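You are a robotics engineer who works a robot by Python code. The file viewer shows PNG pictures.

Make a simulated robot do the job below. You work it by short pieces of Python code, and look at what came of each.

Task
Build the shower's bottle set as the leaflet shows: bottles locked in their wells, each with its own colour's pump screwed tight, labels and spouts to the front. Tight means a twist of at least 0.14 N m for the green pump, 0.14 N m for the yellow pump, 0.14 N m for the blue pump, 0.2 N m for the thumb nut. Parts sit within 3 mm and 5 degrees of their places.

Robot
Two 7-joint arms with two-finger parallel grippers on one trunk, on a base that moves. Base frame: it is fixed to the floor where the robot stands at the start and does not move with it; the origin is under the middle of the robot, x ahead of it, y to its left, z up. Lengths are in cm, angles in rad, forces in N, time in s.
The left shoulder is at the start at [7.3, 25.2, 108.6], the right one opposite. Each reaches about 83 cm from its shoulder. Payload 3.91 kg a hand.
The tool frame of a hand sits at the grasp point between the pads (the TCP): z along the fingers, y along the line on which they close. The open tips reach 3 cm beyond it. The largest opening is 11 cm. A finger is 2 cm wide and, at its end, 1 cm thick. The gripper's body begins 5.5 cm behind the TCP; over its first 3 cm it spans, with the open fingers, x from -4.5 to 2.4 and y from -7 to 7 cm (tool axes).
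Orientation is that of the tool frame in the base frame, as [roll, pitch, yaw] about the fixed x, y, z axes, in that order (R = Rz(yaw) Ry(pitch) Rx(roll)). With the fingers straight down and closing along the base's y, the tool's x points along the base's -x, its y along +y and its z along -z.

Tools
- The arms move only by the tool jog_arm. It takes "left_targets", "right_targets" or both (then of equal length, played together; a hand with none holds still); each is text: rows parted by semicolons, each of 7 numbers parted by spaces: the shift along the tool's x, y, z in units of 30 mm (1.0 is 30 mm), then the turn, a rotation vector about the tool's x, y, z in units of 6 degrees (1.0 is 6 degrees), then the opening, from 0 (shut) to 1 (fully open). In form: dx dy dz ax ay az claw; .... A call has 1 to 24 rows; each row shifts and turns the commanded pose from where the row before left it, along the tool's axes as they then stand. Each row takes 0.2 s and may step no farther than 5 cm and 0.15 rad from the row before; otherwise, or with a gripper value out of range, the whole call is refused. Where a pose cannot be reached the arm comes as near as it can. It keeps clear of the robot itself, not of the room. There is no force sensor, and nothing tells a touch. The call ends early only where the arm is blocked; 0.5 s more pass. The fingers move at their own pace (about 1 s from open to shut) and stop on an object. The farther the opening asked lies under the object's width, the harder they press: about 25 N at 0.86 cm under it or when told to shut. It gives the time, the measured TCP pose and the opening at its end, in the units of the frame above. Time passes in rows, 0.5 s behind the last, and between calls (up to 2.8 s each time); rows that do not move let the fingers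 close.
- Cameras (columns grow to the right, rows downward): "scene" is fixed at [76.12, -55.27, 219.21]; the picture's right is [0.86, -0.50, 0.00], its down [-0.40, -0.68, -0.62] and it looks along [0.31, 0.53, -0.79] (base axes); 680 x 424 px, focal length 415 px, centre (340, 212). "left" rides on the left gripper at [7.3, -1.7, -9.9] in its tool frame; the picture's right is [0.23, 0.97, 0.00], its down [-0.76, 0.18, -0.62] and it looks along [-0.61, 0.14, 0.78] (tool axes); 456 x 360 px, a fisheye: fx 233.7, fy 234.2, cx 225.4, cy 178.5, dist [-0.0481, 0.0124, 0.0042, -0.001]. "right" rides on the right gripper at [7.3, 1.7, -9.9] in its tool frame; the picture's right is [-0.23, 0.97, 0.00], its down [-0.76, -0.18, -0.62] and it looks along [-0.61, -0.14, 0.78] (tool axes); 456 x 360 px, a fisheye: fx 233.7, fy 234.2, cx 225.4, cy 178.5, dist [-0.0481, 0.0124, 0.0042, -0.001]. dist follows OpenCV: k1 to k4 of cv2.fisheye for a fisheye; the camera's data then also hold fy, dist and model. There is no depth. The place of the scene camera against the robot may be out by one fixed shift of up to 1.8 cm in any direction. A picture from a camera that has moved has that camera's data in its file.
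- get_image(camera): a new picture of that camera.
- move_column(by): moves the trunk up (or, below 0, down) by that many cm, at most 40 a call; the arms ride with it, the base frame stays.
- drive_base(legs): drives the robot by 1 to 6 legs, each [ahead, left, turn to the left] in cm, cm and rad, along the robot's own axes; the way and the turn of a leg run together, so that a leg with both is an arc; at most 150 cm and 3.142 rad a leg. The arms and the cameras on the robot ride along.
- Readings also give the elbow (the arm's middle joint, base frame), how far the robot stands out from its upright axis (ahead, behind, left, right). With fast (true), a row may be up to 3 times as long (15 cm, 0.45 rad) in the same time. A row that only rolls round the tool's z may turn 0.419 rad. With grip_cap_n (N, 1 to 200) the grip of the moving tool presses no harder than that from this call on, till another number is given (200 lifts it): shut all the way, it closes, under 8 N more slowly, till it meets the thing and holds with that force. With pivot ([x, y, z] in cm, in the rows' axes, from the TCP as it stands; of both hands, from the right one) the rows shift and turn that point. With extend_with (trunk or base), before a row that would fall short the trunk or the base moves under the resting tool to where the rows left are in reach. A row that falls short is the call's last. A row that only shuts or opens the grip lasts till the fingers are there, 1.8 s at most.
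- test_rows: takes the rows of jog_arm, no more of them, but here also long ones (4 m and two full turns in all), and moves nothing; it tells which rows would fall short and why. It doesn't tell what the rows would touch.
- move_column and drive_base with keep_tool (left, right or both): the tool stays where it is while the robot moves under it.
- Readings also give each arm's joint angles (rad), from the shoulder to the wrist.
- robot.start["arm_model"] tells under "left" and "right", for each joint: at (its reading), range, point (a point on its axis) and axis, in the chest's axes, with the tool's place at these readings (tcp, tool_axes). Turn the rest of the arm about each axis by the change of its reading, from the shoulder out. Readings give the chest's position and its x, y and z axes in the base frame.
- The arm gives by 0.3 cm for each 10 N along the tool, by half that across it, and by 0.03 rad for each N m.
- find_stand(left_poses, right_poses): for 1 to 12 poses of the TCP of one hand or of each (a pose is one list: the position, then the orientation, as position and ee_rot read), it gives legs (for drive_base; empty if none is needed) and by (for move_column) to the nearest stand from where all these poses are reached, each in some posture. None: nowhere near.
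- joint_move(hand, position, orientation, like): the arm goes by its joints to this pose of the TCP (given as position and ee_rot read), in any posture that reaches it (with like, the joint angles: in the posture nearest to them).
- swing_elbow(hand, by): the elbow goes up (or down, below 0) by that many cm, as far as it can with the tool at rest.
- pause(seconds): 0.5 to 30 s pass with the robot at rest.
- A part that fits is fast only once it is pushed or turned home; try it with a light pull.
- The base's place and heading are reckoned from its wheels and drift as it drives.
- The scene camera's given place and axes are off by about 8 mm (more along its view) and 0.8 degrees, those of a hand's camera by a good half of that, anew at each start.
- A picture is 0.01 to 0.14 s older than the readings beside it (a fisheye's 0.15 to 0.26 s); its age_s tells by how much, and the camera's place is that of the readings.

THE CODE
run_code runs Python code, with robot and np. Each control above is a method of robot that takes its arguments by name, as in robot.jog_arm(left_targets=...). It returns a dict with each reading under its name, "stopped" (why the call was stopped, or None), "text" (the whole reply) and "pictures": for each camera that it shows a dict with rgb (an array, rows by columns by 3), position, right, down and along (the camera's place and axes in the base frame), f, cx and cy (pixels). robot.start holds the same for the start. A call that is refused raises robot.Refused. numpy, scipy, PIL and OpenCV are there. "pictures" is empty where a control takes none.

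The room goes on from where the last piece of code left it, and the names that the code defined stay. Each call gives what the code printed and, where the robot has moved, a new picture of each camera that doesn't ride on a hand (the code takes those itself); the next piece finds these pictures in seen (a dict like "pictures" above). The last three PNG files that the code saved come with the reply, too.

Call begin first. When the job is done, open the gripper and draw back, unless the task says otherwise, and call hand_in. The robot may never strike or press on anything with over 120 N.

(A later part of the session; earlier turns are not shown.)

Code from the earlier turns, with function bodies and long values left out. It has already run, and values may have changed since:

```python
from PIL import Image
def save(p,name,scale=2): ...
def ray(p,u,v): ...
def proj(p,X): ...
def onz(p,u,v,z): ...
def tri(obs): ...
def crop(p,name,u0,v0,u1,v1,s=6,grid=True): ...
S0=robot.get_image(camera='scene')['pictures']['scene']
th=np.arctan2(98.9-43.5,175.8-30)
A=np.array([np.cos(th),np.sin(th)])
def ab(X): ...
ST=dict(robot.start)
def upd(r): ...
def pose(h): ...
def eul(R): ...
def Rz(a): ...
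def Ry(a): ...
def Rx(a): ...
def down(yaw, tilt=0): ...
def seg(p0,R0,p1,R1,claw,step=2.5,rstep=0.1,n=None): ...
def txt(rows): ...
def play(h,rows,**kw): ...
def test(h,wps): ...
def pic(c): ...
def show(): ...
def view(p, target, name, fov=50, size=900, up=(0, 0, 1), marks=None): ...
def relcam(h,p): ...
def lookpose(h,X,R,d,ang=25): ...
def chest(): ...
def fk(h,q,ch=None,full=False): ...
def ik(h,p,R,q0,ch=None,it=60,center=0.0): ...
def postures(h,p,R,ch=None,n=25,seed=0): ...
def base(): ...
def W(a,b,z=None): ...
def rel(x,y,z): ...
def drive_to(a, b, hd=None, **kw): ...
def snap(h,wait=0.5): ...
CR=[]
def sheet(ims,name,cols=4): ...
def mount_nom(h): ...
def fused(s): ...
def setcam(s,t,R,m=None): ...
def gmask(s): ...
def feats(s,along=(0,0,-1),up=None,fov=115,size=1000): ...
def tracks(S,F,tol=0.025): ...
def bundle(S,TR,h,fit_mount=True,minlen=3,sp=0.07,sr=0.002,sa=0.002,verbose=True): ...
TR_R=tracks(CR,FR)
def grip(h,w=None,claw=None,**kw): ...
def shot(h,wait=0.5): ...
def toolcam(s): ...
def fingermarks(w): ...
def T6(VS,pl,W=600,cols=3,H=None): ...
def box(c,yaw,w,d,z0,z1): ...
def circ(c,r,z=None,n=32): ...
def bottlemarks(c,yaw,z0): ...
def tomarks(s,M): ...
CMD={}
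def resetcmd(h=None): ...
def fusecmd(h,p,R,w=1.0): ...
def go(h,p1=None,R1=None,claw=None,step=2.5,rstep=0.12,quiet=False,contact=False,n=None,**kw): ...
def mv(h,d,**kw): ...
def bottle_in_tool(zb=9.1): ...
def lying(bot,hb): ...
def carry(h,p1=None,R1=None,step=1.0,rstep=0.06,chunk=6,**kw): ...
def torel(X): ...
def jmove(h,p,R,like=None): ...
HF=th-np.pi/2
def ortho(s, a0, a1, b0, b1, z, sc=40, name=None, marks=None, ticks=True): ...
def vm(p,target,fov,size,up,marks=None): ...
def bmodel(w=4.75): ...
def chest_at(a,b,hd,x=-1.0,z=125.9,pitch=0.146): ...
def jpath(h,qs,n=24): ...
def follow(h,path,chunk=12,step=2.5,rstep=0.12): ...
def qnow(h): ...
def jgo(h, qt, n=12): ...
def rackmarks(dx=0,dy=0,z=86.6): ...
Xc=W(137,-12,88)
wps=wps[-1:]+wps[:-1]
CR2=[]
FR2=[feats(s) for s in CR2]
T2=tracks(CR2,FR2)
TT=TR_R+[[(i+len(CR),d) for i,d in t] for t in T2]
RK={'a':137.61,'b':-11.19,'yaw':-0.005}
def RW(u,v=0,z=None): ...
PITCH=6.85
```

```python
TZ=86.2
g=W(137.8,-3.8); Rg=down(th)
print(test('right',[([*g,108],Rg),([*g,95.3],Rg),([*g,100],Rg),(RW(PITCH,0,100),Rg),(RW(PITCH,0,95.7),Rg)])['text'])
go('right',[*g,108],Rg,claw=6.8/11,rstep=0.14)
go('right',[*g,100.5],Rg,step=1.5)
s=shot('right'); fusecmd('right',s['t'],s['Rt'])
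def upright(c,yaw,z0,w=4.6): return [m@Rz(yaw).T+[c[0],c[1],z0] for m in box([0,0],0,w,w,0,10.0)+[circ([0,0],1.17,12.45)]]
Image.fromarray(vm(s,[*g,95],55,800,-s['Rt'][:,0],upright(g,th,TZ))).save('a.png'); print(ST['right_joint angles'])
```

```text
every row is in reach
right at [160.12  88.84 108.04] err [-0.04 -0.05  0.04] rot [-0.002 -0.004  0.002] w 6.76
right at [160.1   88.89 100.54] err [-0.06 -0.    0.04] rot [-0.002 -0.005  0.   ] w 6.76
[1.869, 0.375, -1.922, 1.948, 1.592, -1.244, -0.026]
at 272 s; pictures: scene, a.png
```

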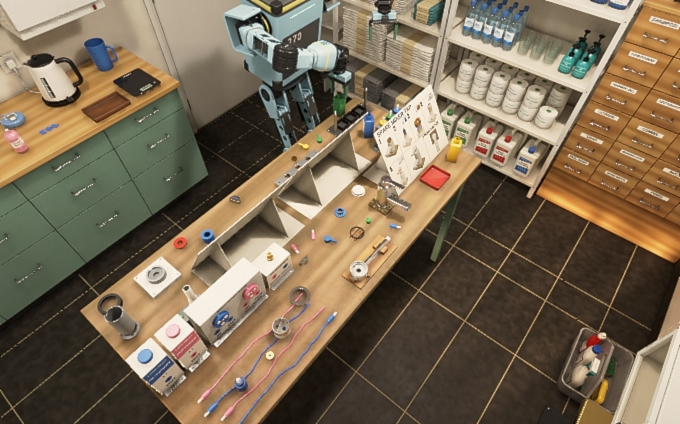

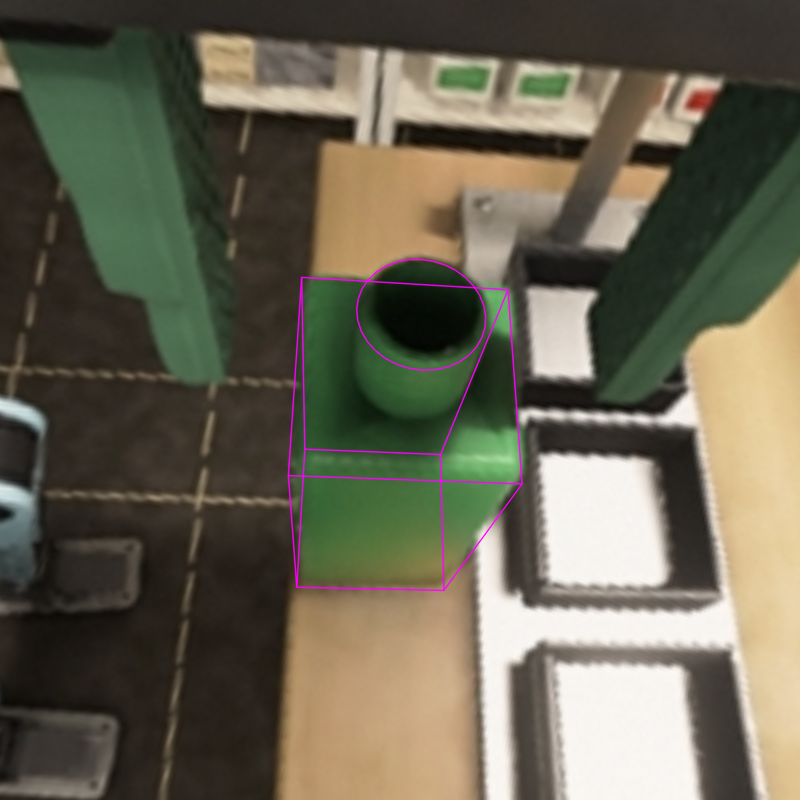

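```python
go('right',[*g,95.3],Rg,step=1)
grip('right',claw=0)
s=shot('right'); print(s['t'])
BT=np.array([0,0,s['t'][2]-TZ]); off=s['Rt'].T@(np.r_[g,TZ]-s['t']); print('foot in tool',off)
def heldbottle(s,off,w=4.6): return tomarks(s,[m*[1,1,-1]+off for m in box([0,0],0,w,w,0,10.0)+[circ([0,0],1.17,12.45)]])
def rackmarks(zr=88.4,z=86.6):
    y=th+RK['yaw']; M=box(RW(0),y,8.0,26.9,z,z)[:1]
    for u in (-PITCH,0,PITCH): M+=box(RW(u),y,5.53,5.53,zr,zr)[:1]
    for u in (-11.6,11.6): M+=[np.array([RW(u,0,z),RW(u,0,98.7)])]
    return M
off[1]=0
ok=carry('right',[*g,99.0],step=0.8)
Rw=down(th+RK['yaw'])
ok=ok and carry('right',RW(PITCH,0,99.0),Rw,step=1.0)
Rl=down(HF-0.35,np.radians(50)); pl=lookpose('left',RW(PITCH,0,89),Rl,33,ang=18); print(ab(pl)); print(test('left',[(pl,Rl)])['text'])
```

```text
right at [160.18  88.85  95.3 ] err [ 0.02 -0.04  0.  ] rot [-0.003 -0.003  0.   ] w 6.76
right width 4.59
[160.075  88.814  95.274]
foot in tool [-0.169  0.011  9.073]
right at [160.14  88.97  98.93] err [-0.02  0.08 -0.07] rot [ 0.001  0.008 -0.002] w 4.59
right at [169.02  84.34  99.1 ] err [-0.01  0.02  0.1 ] rot [0.001 0.    0.002] w 4.59
[150.149   6.123 100.56 ]
left hand would fall short: row 1 (row 1: joint 4 at its end (1 is at the shoulder); short by 17.3 cm and 0.524 rad; no clear posture reaches the last pose from here; it does with the base 0.0 cm ahead and 10.0 to the left; it does with the tool turned by [0.524, 0.0, 0.0] rad about the base axes; with extend_with the robot looks for a place from which the rows are in reach)
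at 280 s; pictures: scene
```

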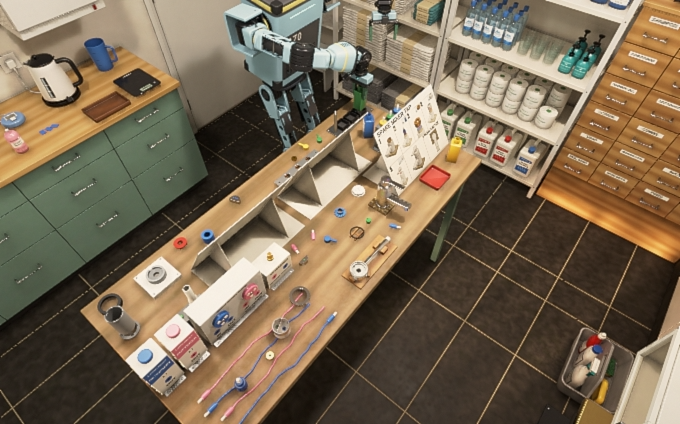

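```python
for yw,tl_,ang,d in [(-0.3,10,42,27),(-0.5,15,40,27),(-0.7,20,38,27),(-0.9,25,35,27)]:
    Rl=down(HF+yw,np.radians(tl_)); pl=lookpose('left',RW(PITCH,0,89),Rl,d,ang=ang); print(yw,ab(pl),test('left',[(pl+[0,0,8]+np.r_[5*A,0],Rl),(pl,Rl)])['text'][:120])
```

```text
-0.3 [147.922   0.597  97.1  ] every row is in reach
-0.5 [150.266  -0.21   96.775] every row is in reach
-0.7 [152.432  -1.471  96.467] every row is in reach
-0.9 [154.156  -3.293  96.58 ] every row is in reach
at 280 s; pictures: scene
```

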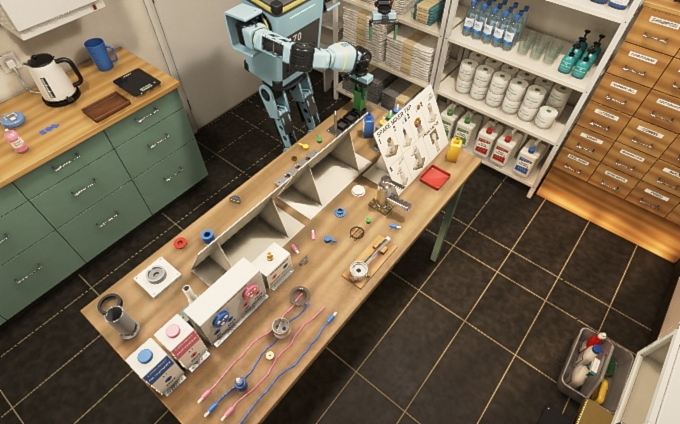

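```python
Rl=down(HF-0.5,np.radians(15)); pl=lookpose('left',RW(PITCH,0,89),Rl,32,ang=38); print(ab(pl))
go('left',pl+[0,0,10]+np.r_[8*A,0],Rl); go('left',pl,Rl,step=1.5)
ptg=RW(PITCH,0,88.9)-Rw@off
go('right',ptg,Rw,step=0.5)
sl=shot('left'); sr=shot('right'); print(ab(sr['t']+sr['Rt']@off))
M=heldbottle(sr,off)[:1]+rackmarks()
X=RW(PITCH,0,89)
sheet([vm(sl,X,24,800,(0,0,1),M),vm(sr,X,34,800,(0,0,1),M),vm(sl,X,24,800,(0,0,1)),vm(sr,X,34,800,(0,0,1))],'a.png',2)
```

```text
[151.604   2.968 100.538]
left at [178.13 103.01 110.65] err [-0.01  0.04  0.11] rot [ 0.007 -0.     0.001] w 10.96
left at [170.63 100.21 100.34] err [-0.03  0.09 -0.2 ] rot [-0.003 -0.004  0.001] w 10.96
right at [168.91  84.28  98.05] err [0.04 0.02 0.08] rot [-0.001 -0.001  0.   ] w 4.59
[144.374 -11.222  88.943]
at 285 s; pictures: scene, a.png
```

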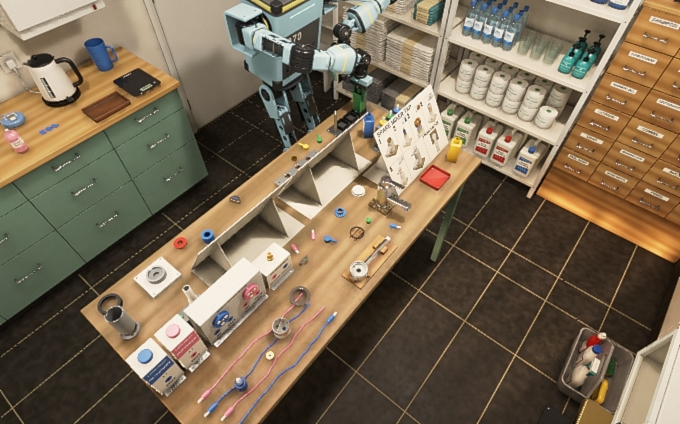

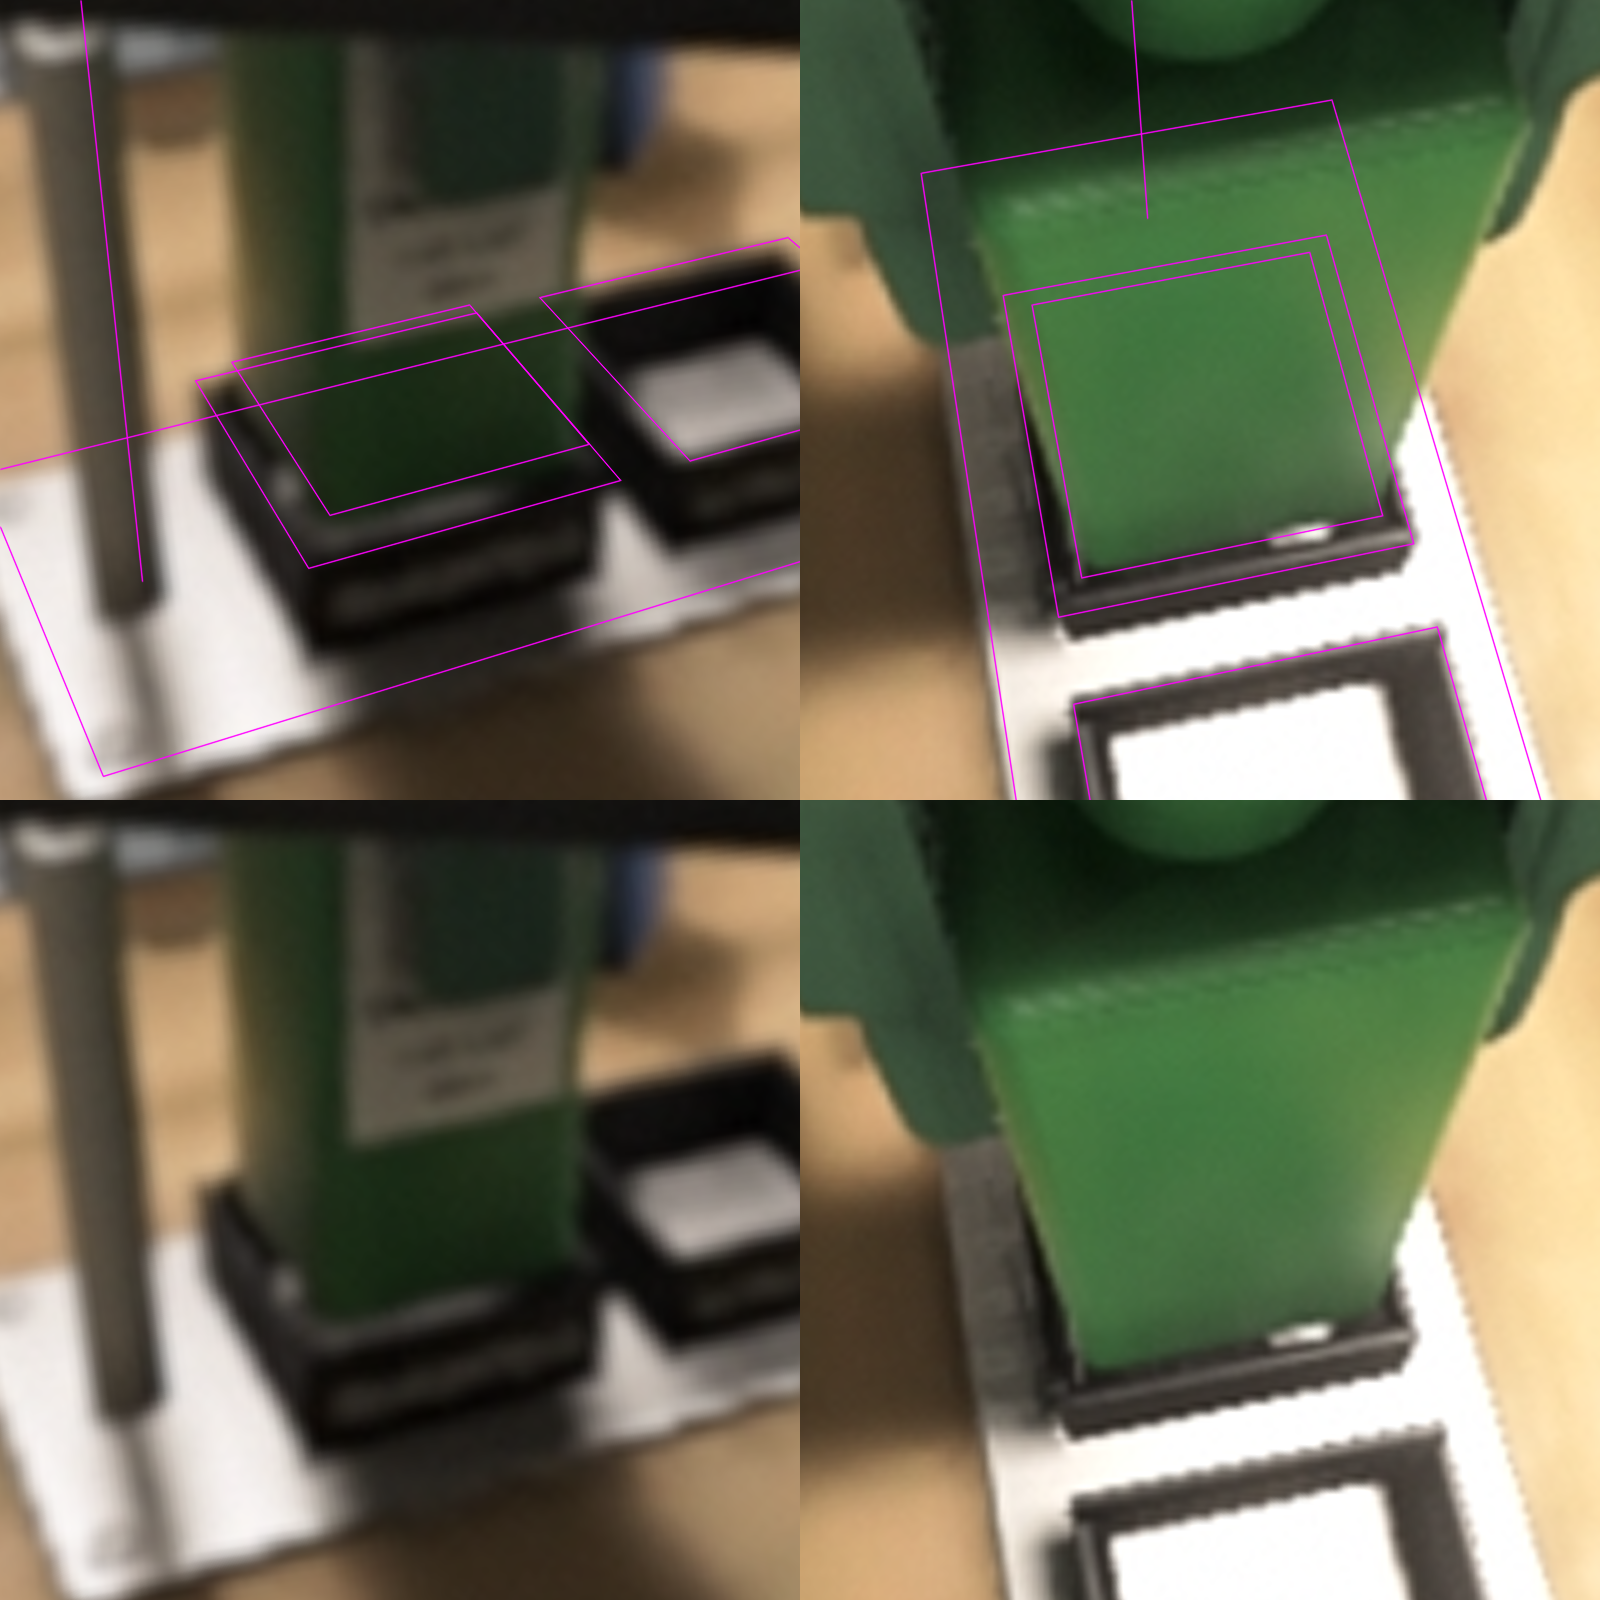

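```python
for z in (88.2,87.5,86.9,86.55):
    go('right',RW(PITCH,0,z)-Rw@off,Rw,step=0.25,contact=True)
    e=pose('right')[0]-CMD['right'][0]
    if e[2]>0.3: break
sl=shot('left'); sr=shot('right'); print(ab(sr['t']+sr['Rt']@off))
M=heldbottle(sr,off)+rackmarks()
X=RW(PITCH,0,92)
sheet([vm(sl,X,36,700,(0,0,1),M),vm(sr,X,60,700,(0,0,1),M)],'a.png',2)
```

```text
right at [168.81  84.19  97.19] err [-0.06 -0.07 -0.08] rot [-0.001 -0.001  0.   ] w 4.59
right at [168.77  84.26  96.4 ] err [-0.1   0.   -0.17] rot [-0.001 -0.001  0.   ] w 4.59
right at [168.79  84.2   95.94] err [-0.08 -0.06 -0.03] rot [0.001 0.    0.   ] w 4.59
right at [168.83  84.19  95.93] err [-0.04 -0.07  0.31] rot [-0.     0.002  0.   ] w 4.59
[144.347 -11.282  86.843]
at 290 s; pictures: scene, a.png
```

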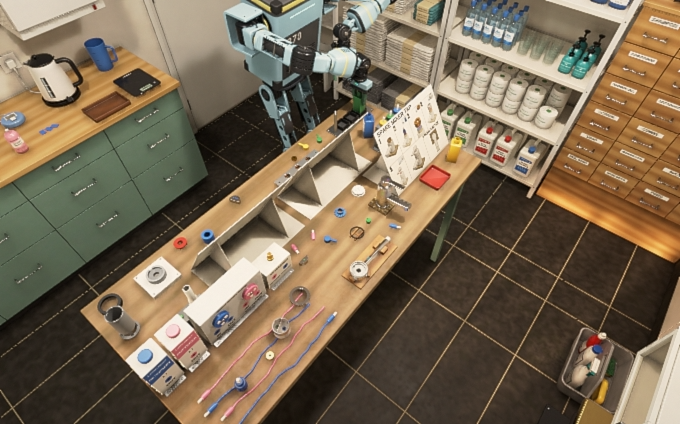

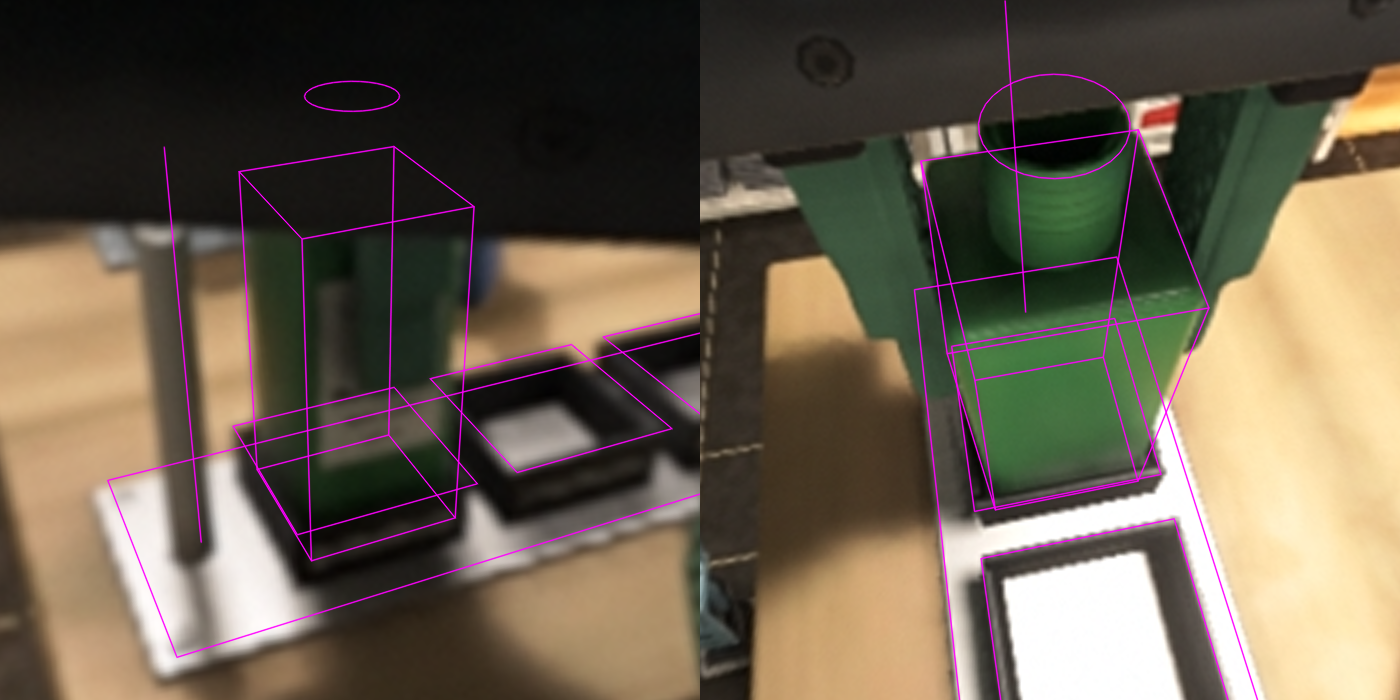

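```python
def release(h,w0,w1):
    ws=list(np.arange(w0-0.4,w0+0.61,0.35))+list(np.linspace(w0+1.0,w1,3)) if w1>w0+1.0 else list(np.linspace(w0-0.4,w1,5))
    play(h,[[0,0,0,0,0,0,max(c,0)/11] for c in ws])
mv('right',[0,0,0.25],contact=True,quiet=True); release('right',4.6,6.8)
mv('right',[0,0,13],step=1.5)
go('left',W(165,6,112),Rl)
Xp=W(140,-33,96); wps=[]
for yaw,tilt,d,ang in [(1.2,0.0,29,25),(0.3,0.2,31,30),(-0.6,0.1,30,30)]:
    R=down(HF+yaw,tilt); p=lookpose('right',Xp,R,d,ang); wps.append((p,R)); print(ab(p))
print(test('right',wps)['text'])
```

```text
right at [168.95  84.19 108.71] err [ 0.08 -0.07 -0.16] rot [-0.001  0.005  0.002] w 6.8
!! pose off: ['left hand out of reach, approached as far as the arm can: row 4 (row 4: joint 4 at its end (1 is at the shoulder); short by 2.4 cm and 0.0 rad)']
left at [175.01 102.76 104.66] err [-7.1  -4.96 -7.34] rot [ 0.009  0.004 -0.001] w 10.96
[135.527 -30.912 112.319]
[137.089 -22.016 110.923]
[145.534 -25.61  111.172]
right hand would fall short: row 1 (row 1: the arm is stretched; short by 0.9 cm and 0.017 rad; another posture of the arm reaches the last pose; with extend_with the robot looks for a place from which the rows are in reach)
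at 295 s; pictures: scene
```

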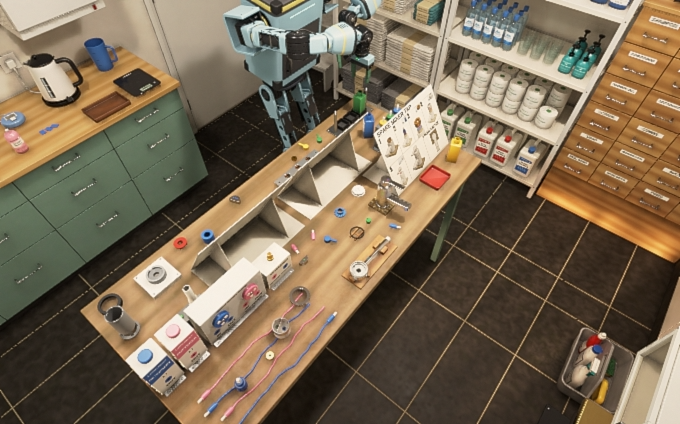

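```python
go('left',W(172,-6,113),down(HF-0.5,0.1))
print(ab(onz(S0,373,133,113)),ab(onz(S0,429,84,113)),ab(onz(S0,398,195,86.2)))
PS=[]
R=down(HF+1.0,0.1); wps[0]=(W(133,-24,112),R)
for p,R in wps:
    go('right',p,R,rstep=0.14); PS.append(shot('right'))
VS=[view(s,W(140,-34,97),None,55,600) for s in PS]; sheet([v['rgb'] for v in VS],'a.png',3)
```

```text
left at [193.05  99.11 113.25] err [0.13 0.13 0.25] rot [-0.01  -0.002  0.001] w 10.96
[110.879 -41.822 113.   ] [151.504 -41.934 113.   ] [111.844 -56.216  86.2  ]
right at [162.64  68.48 111.86] err [-0.21  0.17 -0.14] rot [-0.001  0.    -0.002] w 6.8
right at [165.96  71.36 110.97] err [-0.01 -0.25  0.05] rot [-0.     0.002 -0.   ] w 6.8
right at [175.03  71.25 111.16] err [-0.11 -0.   -0.01] rot [-0.     0.004 -0.004] w 6.8
at 305 s; pictures: scene, a.png
```

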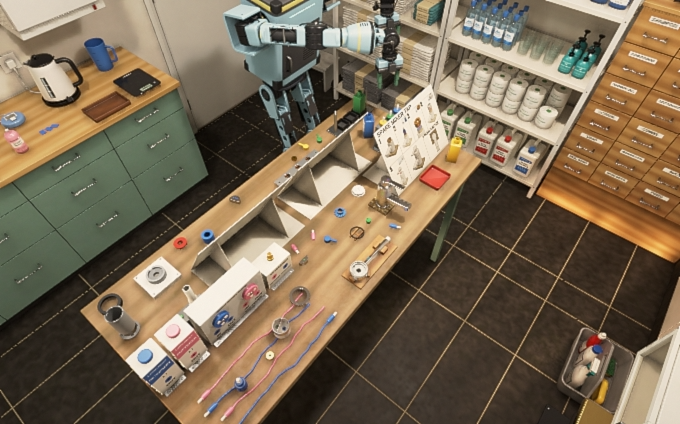

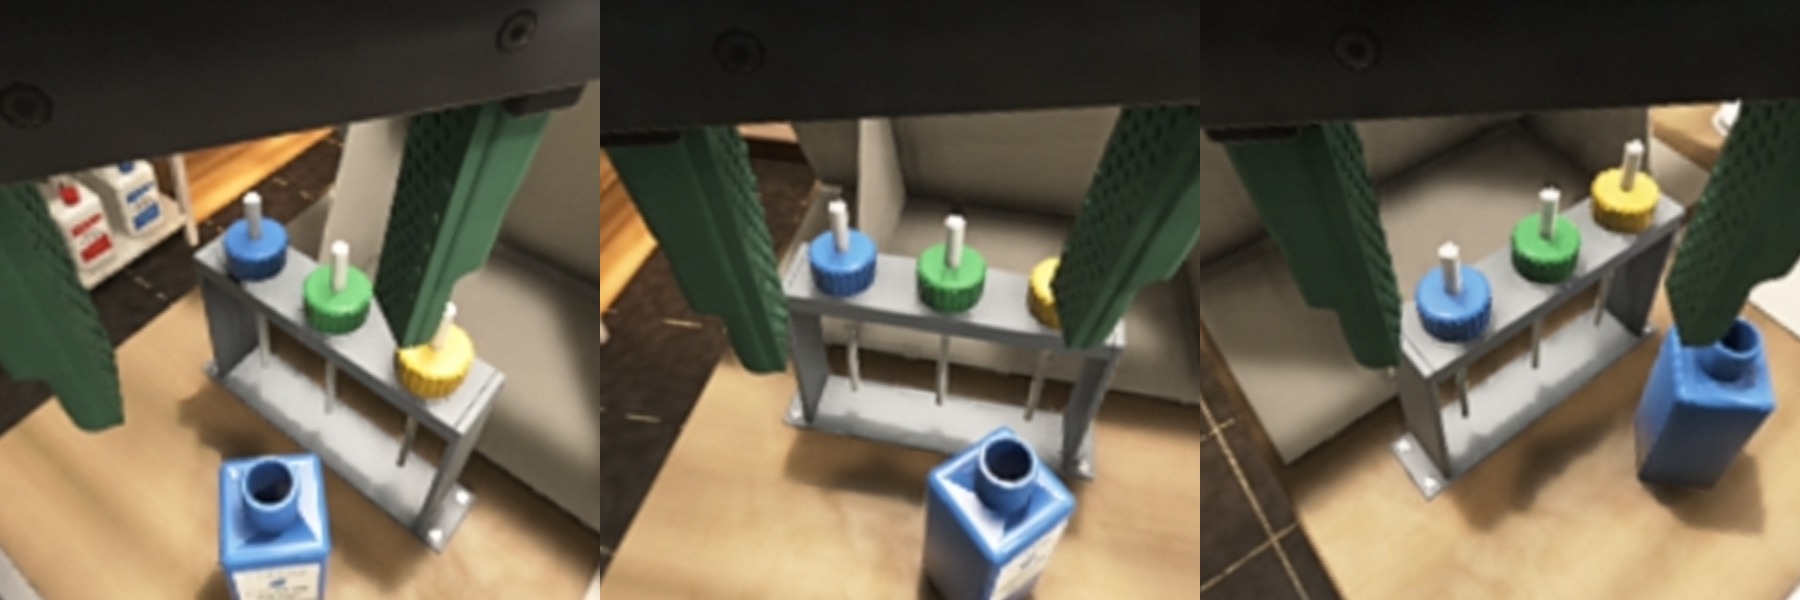

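```python
for k,pl in {'blue stem top':[(252,198),(838,204),(1449,249)],'green stem top':[(340,246),(955,220),(1550,193)],'yellow stem top':[(450,307),(1634,146)],
 'blue stem base':[(255,237),(842,249),(1452,290)],'green stem base':[(338,287),(953,265),(1547,235)],'green tube end':[(330,414),(941,405),(1535,368)],
 'stand FL':[(194,256),(782,294),(1432,375)],'stand FR':[(459,431),(1124,346),(1686,207)],'blue neck':[(268,482),(1007,462)]}.items():
    X,e=T6(VS,pl); print(k,ab(X),np.abs(e).max())
```

```text
blue stem top [142.866 -33.754 102.911] 2.6
green stem top [137.403 -33.696 102.951] 1.2
yellow stem top [131.794 -33.837 102.748] 0.2
blue stem base [142.898 -33.787 100.211] 1.2
green stem base [137.33  -33.701 100.244] 0.7
green tube end [137.292 -33.772  88.037] 1.3
stand FL [145.613 -31.674  98.593] 1.1
stand FR [129.073 -31.54   98.769] 1.1
blue neck [133.854 -24.64   98.695] 0.3
at 305 s; pictures: none, as the robot has not moved
```

```python
g=W(133.83,-24.73); Rg=down(th+np.pi/4)
print(test('right',[([*g,110],Rg),([*g,95.3],Rg),([*g,100],Rg),(RW(-PITCH,0,100),Rw),(RW(-PITCH,0,95.7),Rw)])['text'])
go('right',[*g,110],Rg,claw=6.8/11,rstep=0.14)
go('right',[*g,101],Rg,step=1.5)
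s=shot('right'); fusecmd('right',s['t'],s['Rt'])
Image.fromarray(vm(s,[*g,95],55,700,-s['Rt'][:,0],upright(g,th+np.pi/4,TZ))).save('a.png'); print(ST['right_joint angles'])
```

```text
every row is in reach
right at [163.87  68.01 109.99] err [-0.02  0.09 -0.01] rot [ 0.004 -0.005 -0.001] w 6.8
right at [163.76  68.04 100.95] err [-0.13  0.12 -0.05] rot [ 0.005 -0.002 -0.004] w 6.8
[1.723, 0.208, -1.78, 1.011, 1.691, -1.396, -1.562]
at 311 s; pictures: scene, a.png
```

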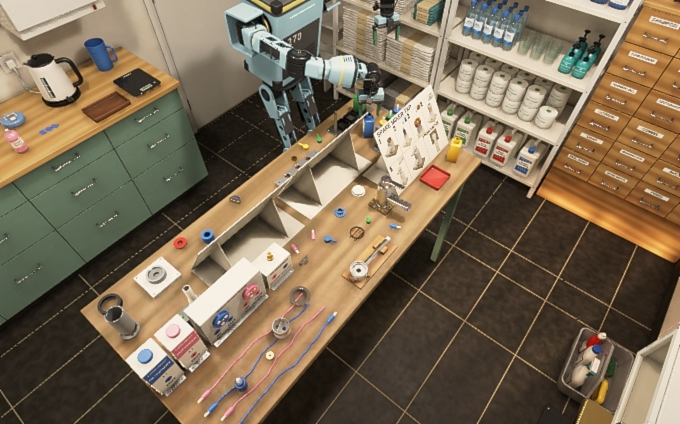

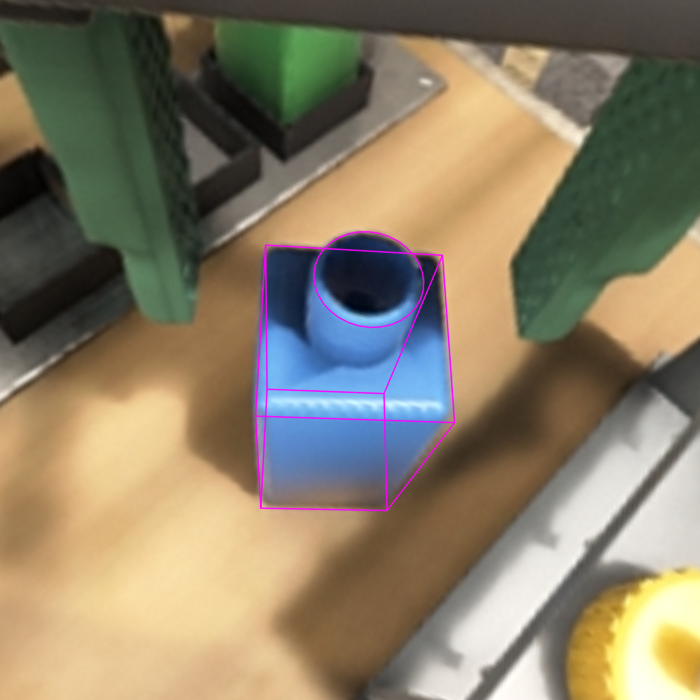

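```python
go('right',[*g,95.3],Rg,step=1)
grip('right',claw=0)
s=shot('right'); off=s['Rt'].T@(np.r_[g,TZ]-s['t']); print('foot in tool',off); off[1]=0
ok=carry('right',[*g,96.8],step=0.5)
ok=ok and carry('right',W(132.5,-19.5,97.5),Rw,step=0.8)
ok=ok and carry('right',W(132,-19,99.2),Rw,step=0.8)
ok=ok and carry('right',RW(-PITCH,0,90.1)-Rw@off,Rw,step=1.0)
ok=ok and carry('right',RW(-PITCH,0,88.9)-Rw@off,Rw,step=0.5)
Rl=down(HF-0.5,np.radians(15)); pl=lookpose('left',RW(-PITCH,0,89),Rl,34,ang=38); print(ab(pl)); print(test('left',[(pl+[0,0,8]+np.r_[12*A,0],Rl),(pl,Rl)])['text'])
```

```text
right at [163.96  67.92  95.31] err [0.07 0.   0.01] rot [ 0.005 -0.002 -0.002] w 6.8
right width 4.58
foot in tool [-0.059  0.071  9.132]
right at [164.06  67.82  96.77] err [ 0.17 -0.1  -0.03] rot [-0.003  0.001 -0.002] w 4.58
right at [160.8   72.39  97.54] err [0.01 0.06 0.04] rot [0.001 0.001 0.001] w 4.58
right at [160.21  72.6   99.16] err [ 0.07 -0.02 -0.04] rot [0.001 0.001 0.002] w 4.58
right at [156.18  79.5   98.96] err [ 0.04  0.   -0.27] rot [0.001 0.001 0.001] w 4.58
right at [156.19  79.53  97.95] err [ 0.05  0.03 -0.08] rot [0.001 0.001 0.002] w 4.58
[138.546   4.502 101.738]
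every row is in reach
at 324 s; pictures: scene
```

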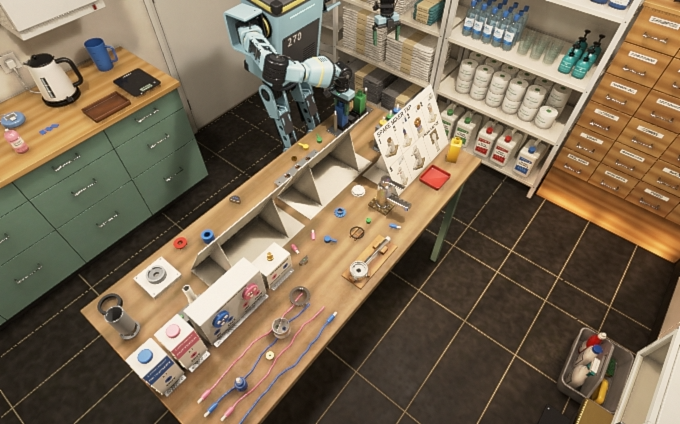

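```python
go('left',pl+[0,0,8]+np.r_[12*A,0],Rl); go('left',pl,Rl,step=1.5)
sl=shot('left'); sr=shot('right'); print(ab(sr['t']+sr['Rt']@off))
M=heldbottle(sr,off)[:1]+rackmarks()[1:4]
X=RW(-PITCH,0,89)
sheet([vm(sl,X,22,700,(0,0,1),M),vm(sr,X,34,700,(0,0,1),M)],'a.png',2)
```

```text
left at [168.97 101.07 109.68] err [-0.16 -0.11 -0.06] rot [ 0.    -0.005  0.003] w 10.96
left at [157.96  96.97 101.77] err [0.05 0.05 0.03] rot [ 0.002 -0.005  0.003] w 10.96
[130.759 -11.117  88.763]
at 330 s; pictures: scene, a.png
```

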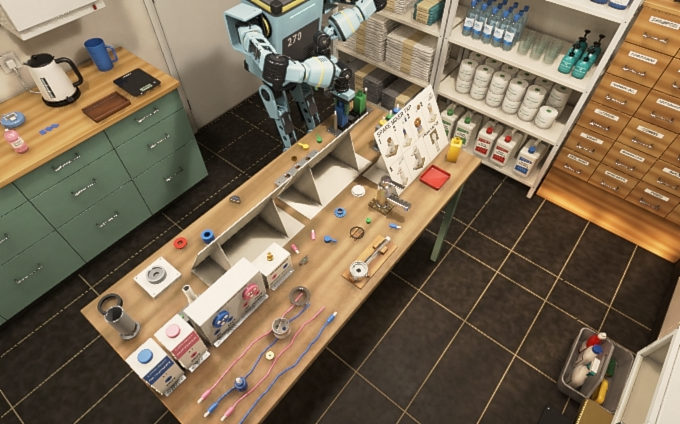

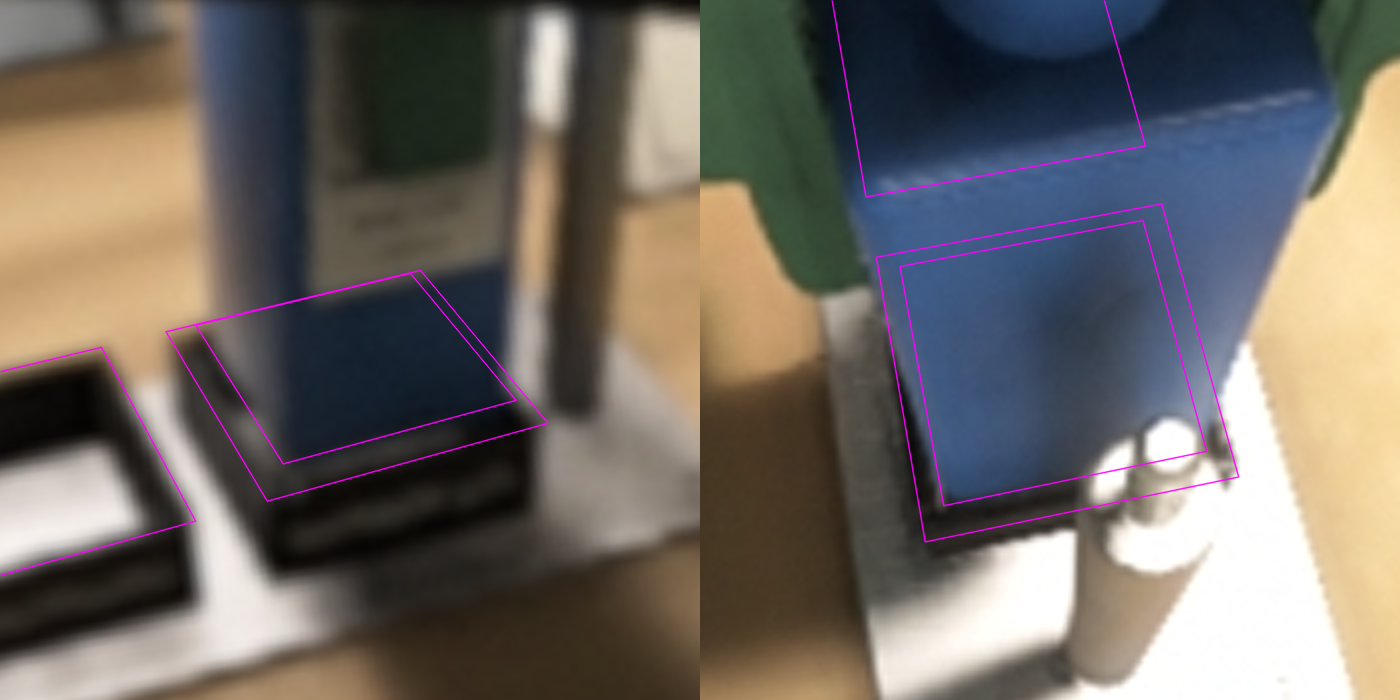

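```python
def seat_bottle(u,off,h='right',R=None):
    R=Rw if R is None else R
    for z in (88.2,87.5,87.0,86.6):
        go(h,RW(u,0,z)-R@off,R,step=0.25,contact=True)
        e=pose(h)[0]-CMD[h][0]
        if e[2]>0.3: break
    s=shot(h); f=s['t']+s['Rt']@off; print('foot',ab(f)); return f[2]
zf=seat_bottle(-PITCH,off)
if zf<87.1:
    mv('right',[0,0,0.2],contact=True,quiet=True); release('right',4.6,6.8); mv('right',[0,0,14],step=1.5)
    go('left',W(150,4,112),Rl)
    sl=shot('left'); view(sl,RW(0,0,93),'a.png',60,(900,600))
```

```text
right at [156.28  79.44  97.3 ] err [ 0.14 -0.06 -0.03] rot [0.001 0.001 0.001] w 4.58
right at [156.37  79.47  96.54] err [ 0.23 -0.03 -0.09] rot [0.001 0.001 0.001] w 4.58
right at [156.25  79.44  96.08] err [ 0.11 -0.06 -0.05] rot [0.001 0.001 0.001] w 4.58
right at [156.19  79.41  95.91] err [ 0.05 -0.09  0.18] rot [-0.     0.002  0.001] w 4.58
foot [130.747 -11.257  86.734]
right at [156.12  79.47 110.04] err [-0.02 -0.03  0.11] rot [0.001 0.    0.001] w 6.75
left at [168.58 100.56 111.77] err [-0.22  0.04 -0.23] rot [-0.    -0.001  0.003] w 10.96
at 340 s; pictures: scene, a.png
```

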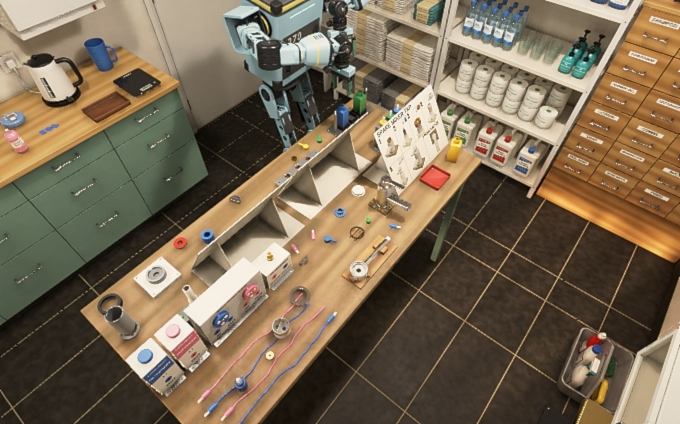

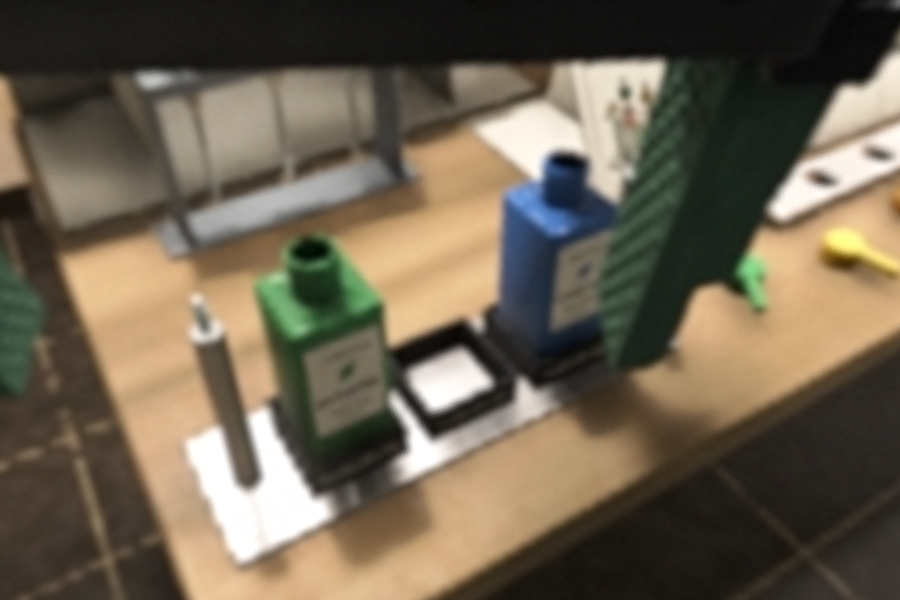

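```python
def park(z=123,x=38,y=20):
    hd=base()[2]
    for h,sg in (('left',1),('right',-1)):
        p=CMD[h][0].copy()
        if p[2]<112: p[2]=112; go(h,p,quiet=True)
        go(h,rel(x,sg*y,z),down(hd,0.15),rstep=0.14)
    print(ST['stands out'],ST['left_joint angles'],ST['right_joint angles'],torel(ST['left_elbow']),torel(ST['right_elbow']))
park()
```

```text
left at [184.62  96.45 123.05] err [0.12 0.19 0.05] rot [-0.004 -0.002 -0.007] w 10.96
right at [146.88  82.23 122.92] err [-0.19  0.09 -0.08] rot [ 0.003 -0.003  0.002] w 6.75
[41.7, 28.0, 54.3, 54.7] [2.361, 0.815, -1.791, 2.047, 1.922, -1.545, 1.189] [2.368, 0.829, -1.801, 2.054, 1.925, -1.539, 1.183] [ 21.537  47.506 139.76 ] [ 21.008 -47.857 139.76 ]
at 347 s; pictures: scene
```

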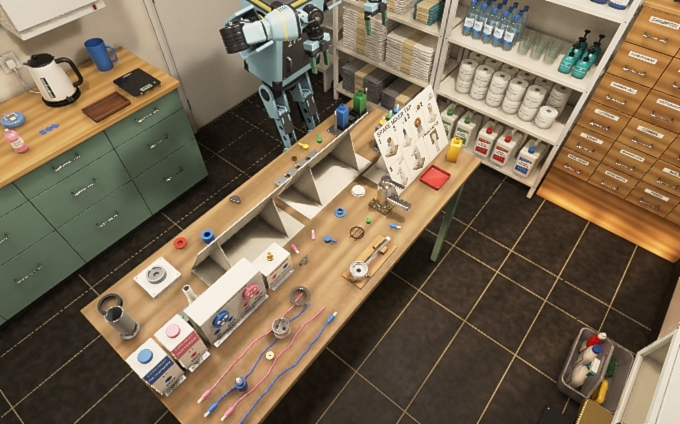

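```python
r=drive_to(158,40,-np.pi)
if not r['stopped']: r=drive_to(190,40,-np.pi)
if not r['stopped']: r=drive_to(188,-50,-np.pi)
resetcmd()
sl=shot('left'); view(sl,W(146,-62,90),'a.png',70,(900,700))
```

```text
base [158.479  39.794] hd -3.126 [41.7, 28.0, 54.3, 54.7]
base [189.075  40.642] hd -3.144 [41.8, 28.0, 54.3, 54.7]
base [187.744 -49.012] hd -3.153 [41.7, 28.0, 54.3, 54.7]
at 363 s; pictures: scene, a.png
```

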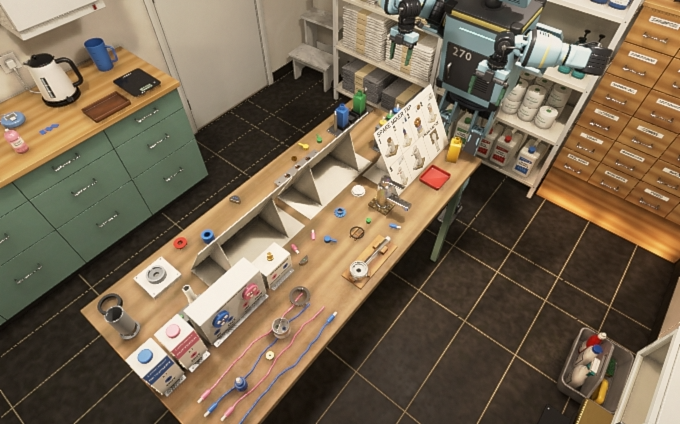

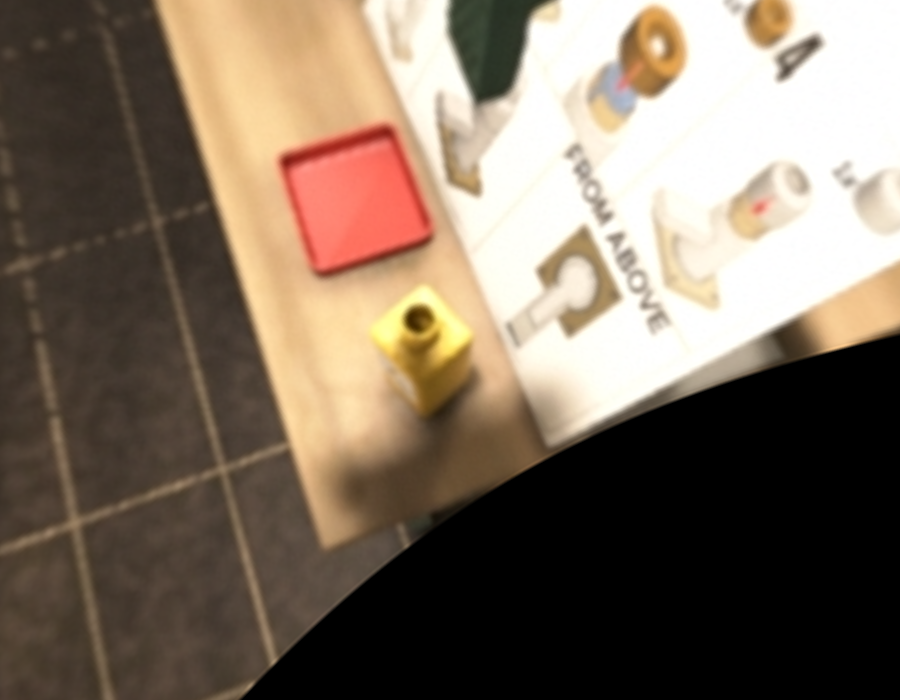

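```python
HE=th+np.pi
Vt=view(sl,W(146,-62,90),None,70,(900,700)); yb=onz(Vt,420,319,98.65); print(ab(yb))
ya=ab(yb); Xy=np.r_[yb[:2],94]; wps=[]
for yaw,tilt,d in [(0,-0.15,28),(-0.9,-0.1,28),(-1.8,-0.15,28)]:
    R=down(HE+yaw,tilt); p=lookpose('left',Xy,R,d); wps.append((p,R)); print(ab(p))
print(test('left',wps)['text'])
YS=[]
for p,R in wps:
    go('left',p,R,rstep=0.14,quiet=True); YS.append(shot('left'))
sheet([ortho(s,round(ya[0])-6,round(ya[0])+6,round(ya[1])-6,round(ya[1])+6,96.1,40) for s in YS],'a.png',3)
```

```text
[146.34  -63.871  98.65 ]
[148.49  -63.616 109.915]
[148.369 -66.018 109.787]
[146.1   -66.023 109.915]
every row is in reach
at 370 s; pictures: scene, a.png
```

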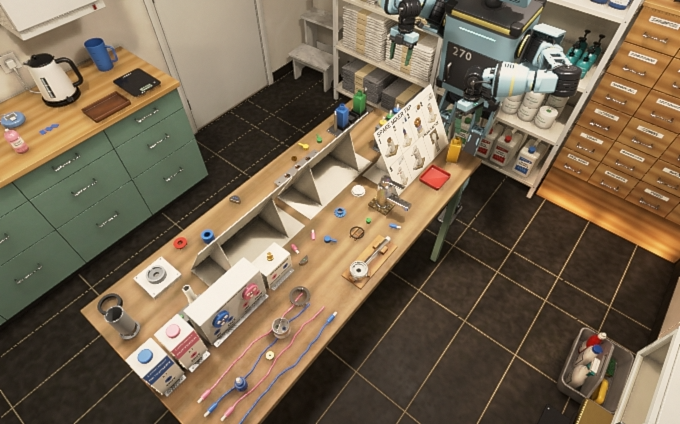

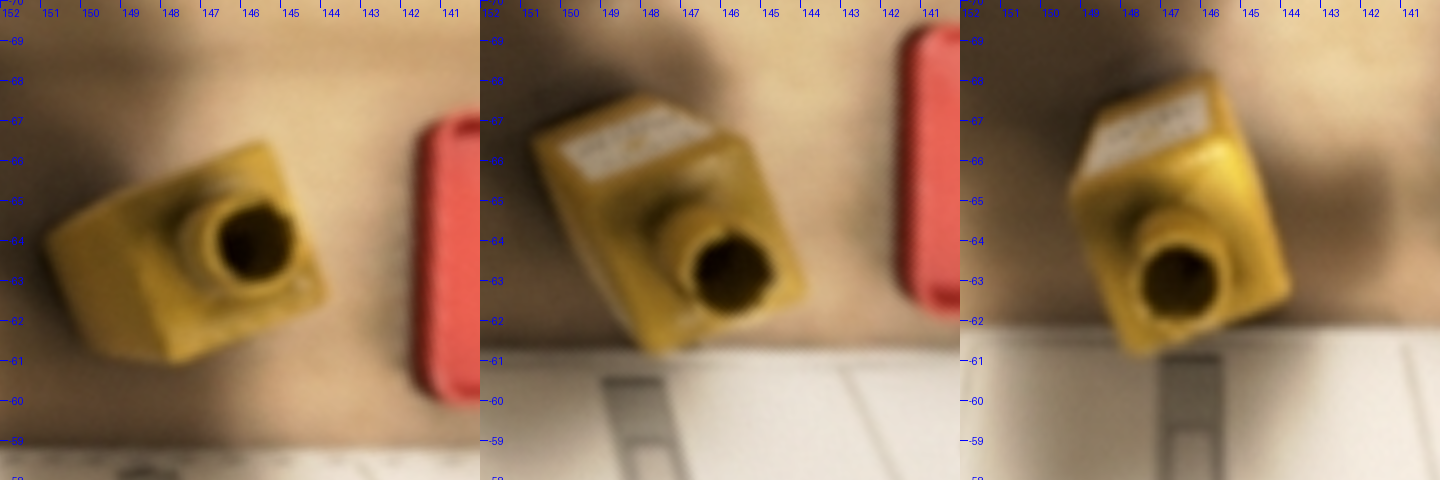

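```python
g=W(146.52,-63.83); yy=th+np.radians(21.3); Rg=down(yy)
print(test('left',[([*g,108],Rg),([*g,95.3],Rg)])['text'])
go('left',[*g,108],Rg,claw=6.8/11,rstep=0.14)
go('left',[*g,101],Rg,step=1.5)
s=shot('left'); fusecmd('left',s['t'],s['Rt'])
Image.fromarray(vm(s,[*g,95],55,700,-s['Rt'][:,0],upright(g,yy,TZ))).save('a.png'); print(ST['left_joint angles'])
```

```text
every row is in reach
left at [189.49  35.79 107.89] err [-0.15 -0.09 -0.11] rot [-0.002  0.004  0.003] w 6.8
left at [189.57  35.8  101.06] err [-0.07 -0.08  0.06] rot [0.001 0.002 0.007] w 6.8
[1.824, 0.651, -1.848, 1.922, 1.564, -1.337, -1.492]
at 374 s; pictures: scene, a.png
```

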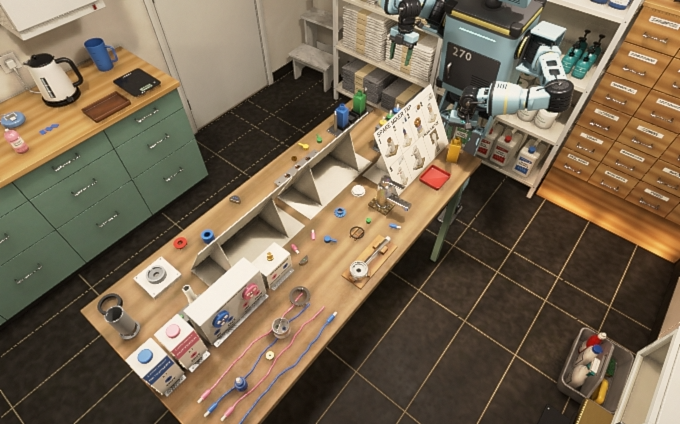

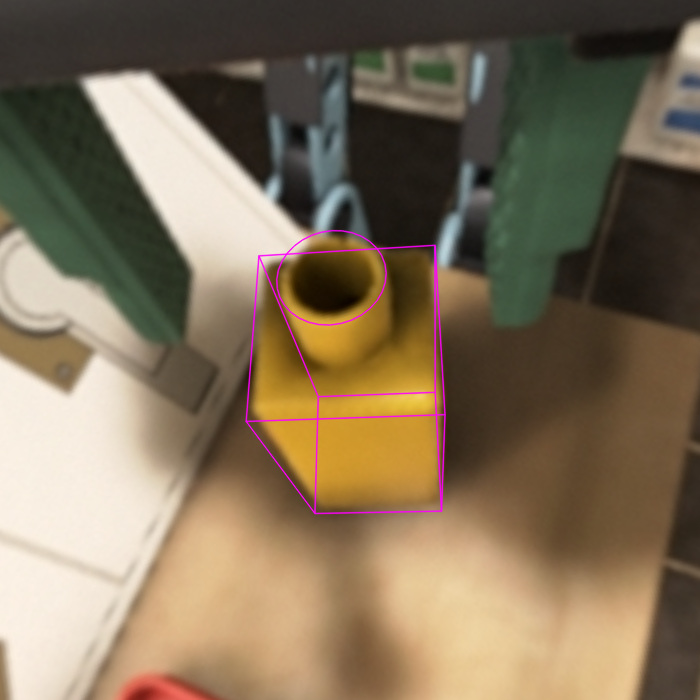

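```python
go('left',[*g,95.3],Rg,step=1)
grip('left',claw=0)
s=shot('left'); offY=s['Rt'].T@(np.r_[g,TZ]-s['t']); print('foot in tool',offY); offY[1]=0; SY0=s
ok=carry('left',[*g,97],step=0.4); upd(robot.pause(seconds=2)); print(ST['left_grip_width'])
ok=ok and carry('left',W(147,-66,101),down(th+1.7),step=0.8,rstep=0.08)
ok=ok and carry('left',W(147,-66,104),down(th+np.pi-0.001),step=0.8,rstep=0.08)
print(test('left',[(W(149,-66,126),down(HE,0.0))])['text'])
if ok: ok=carry('left',W(149,-66,126),down(HE,0.0),step=1.0)
print(ST['left_joint angles'],ST['stands out'])
```

```text
left at [189.59  35.9   95.3 ] err [-0.05  0.02  0.  ] rot [ 0.     0.    -0.004] w 6.8
left width 4.59
foot in tool [ 0.019 -0.045  9.126]
left at [189.62  35.92  97.09] err [-0.02  0.04  0.09] rot [-0.001  0.003 -0.005] w 4.59
4.59
left at [190.85  34.04 101.09] err [-0.01  0.02  0.09] rot [-0.001  0.    -0.002] w 4.59
left at [190.88  34.1  104.  ] err [0.02 0.08 0.  ] rot [-0.001 -0.    -0.001] w 4.59
every row is in reach
left at [192.78  34.65 126.21] err [ 0.05 -0.08  0.21] rot [-0.001 -0.002  0.004] w 4.59
[2.22, 0.709, -1.574, 1.861, 2.025, -1.763, 1.21] [43.3, 28.0, 50.9, 54.7]
at 397 s; pictures: scene
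```

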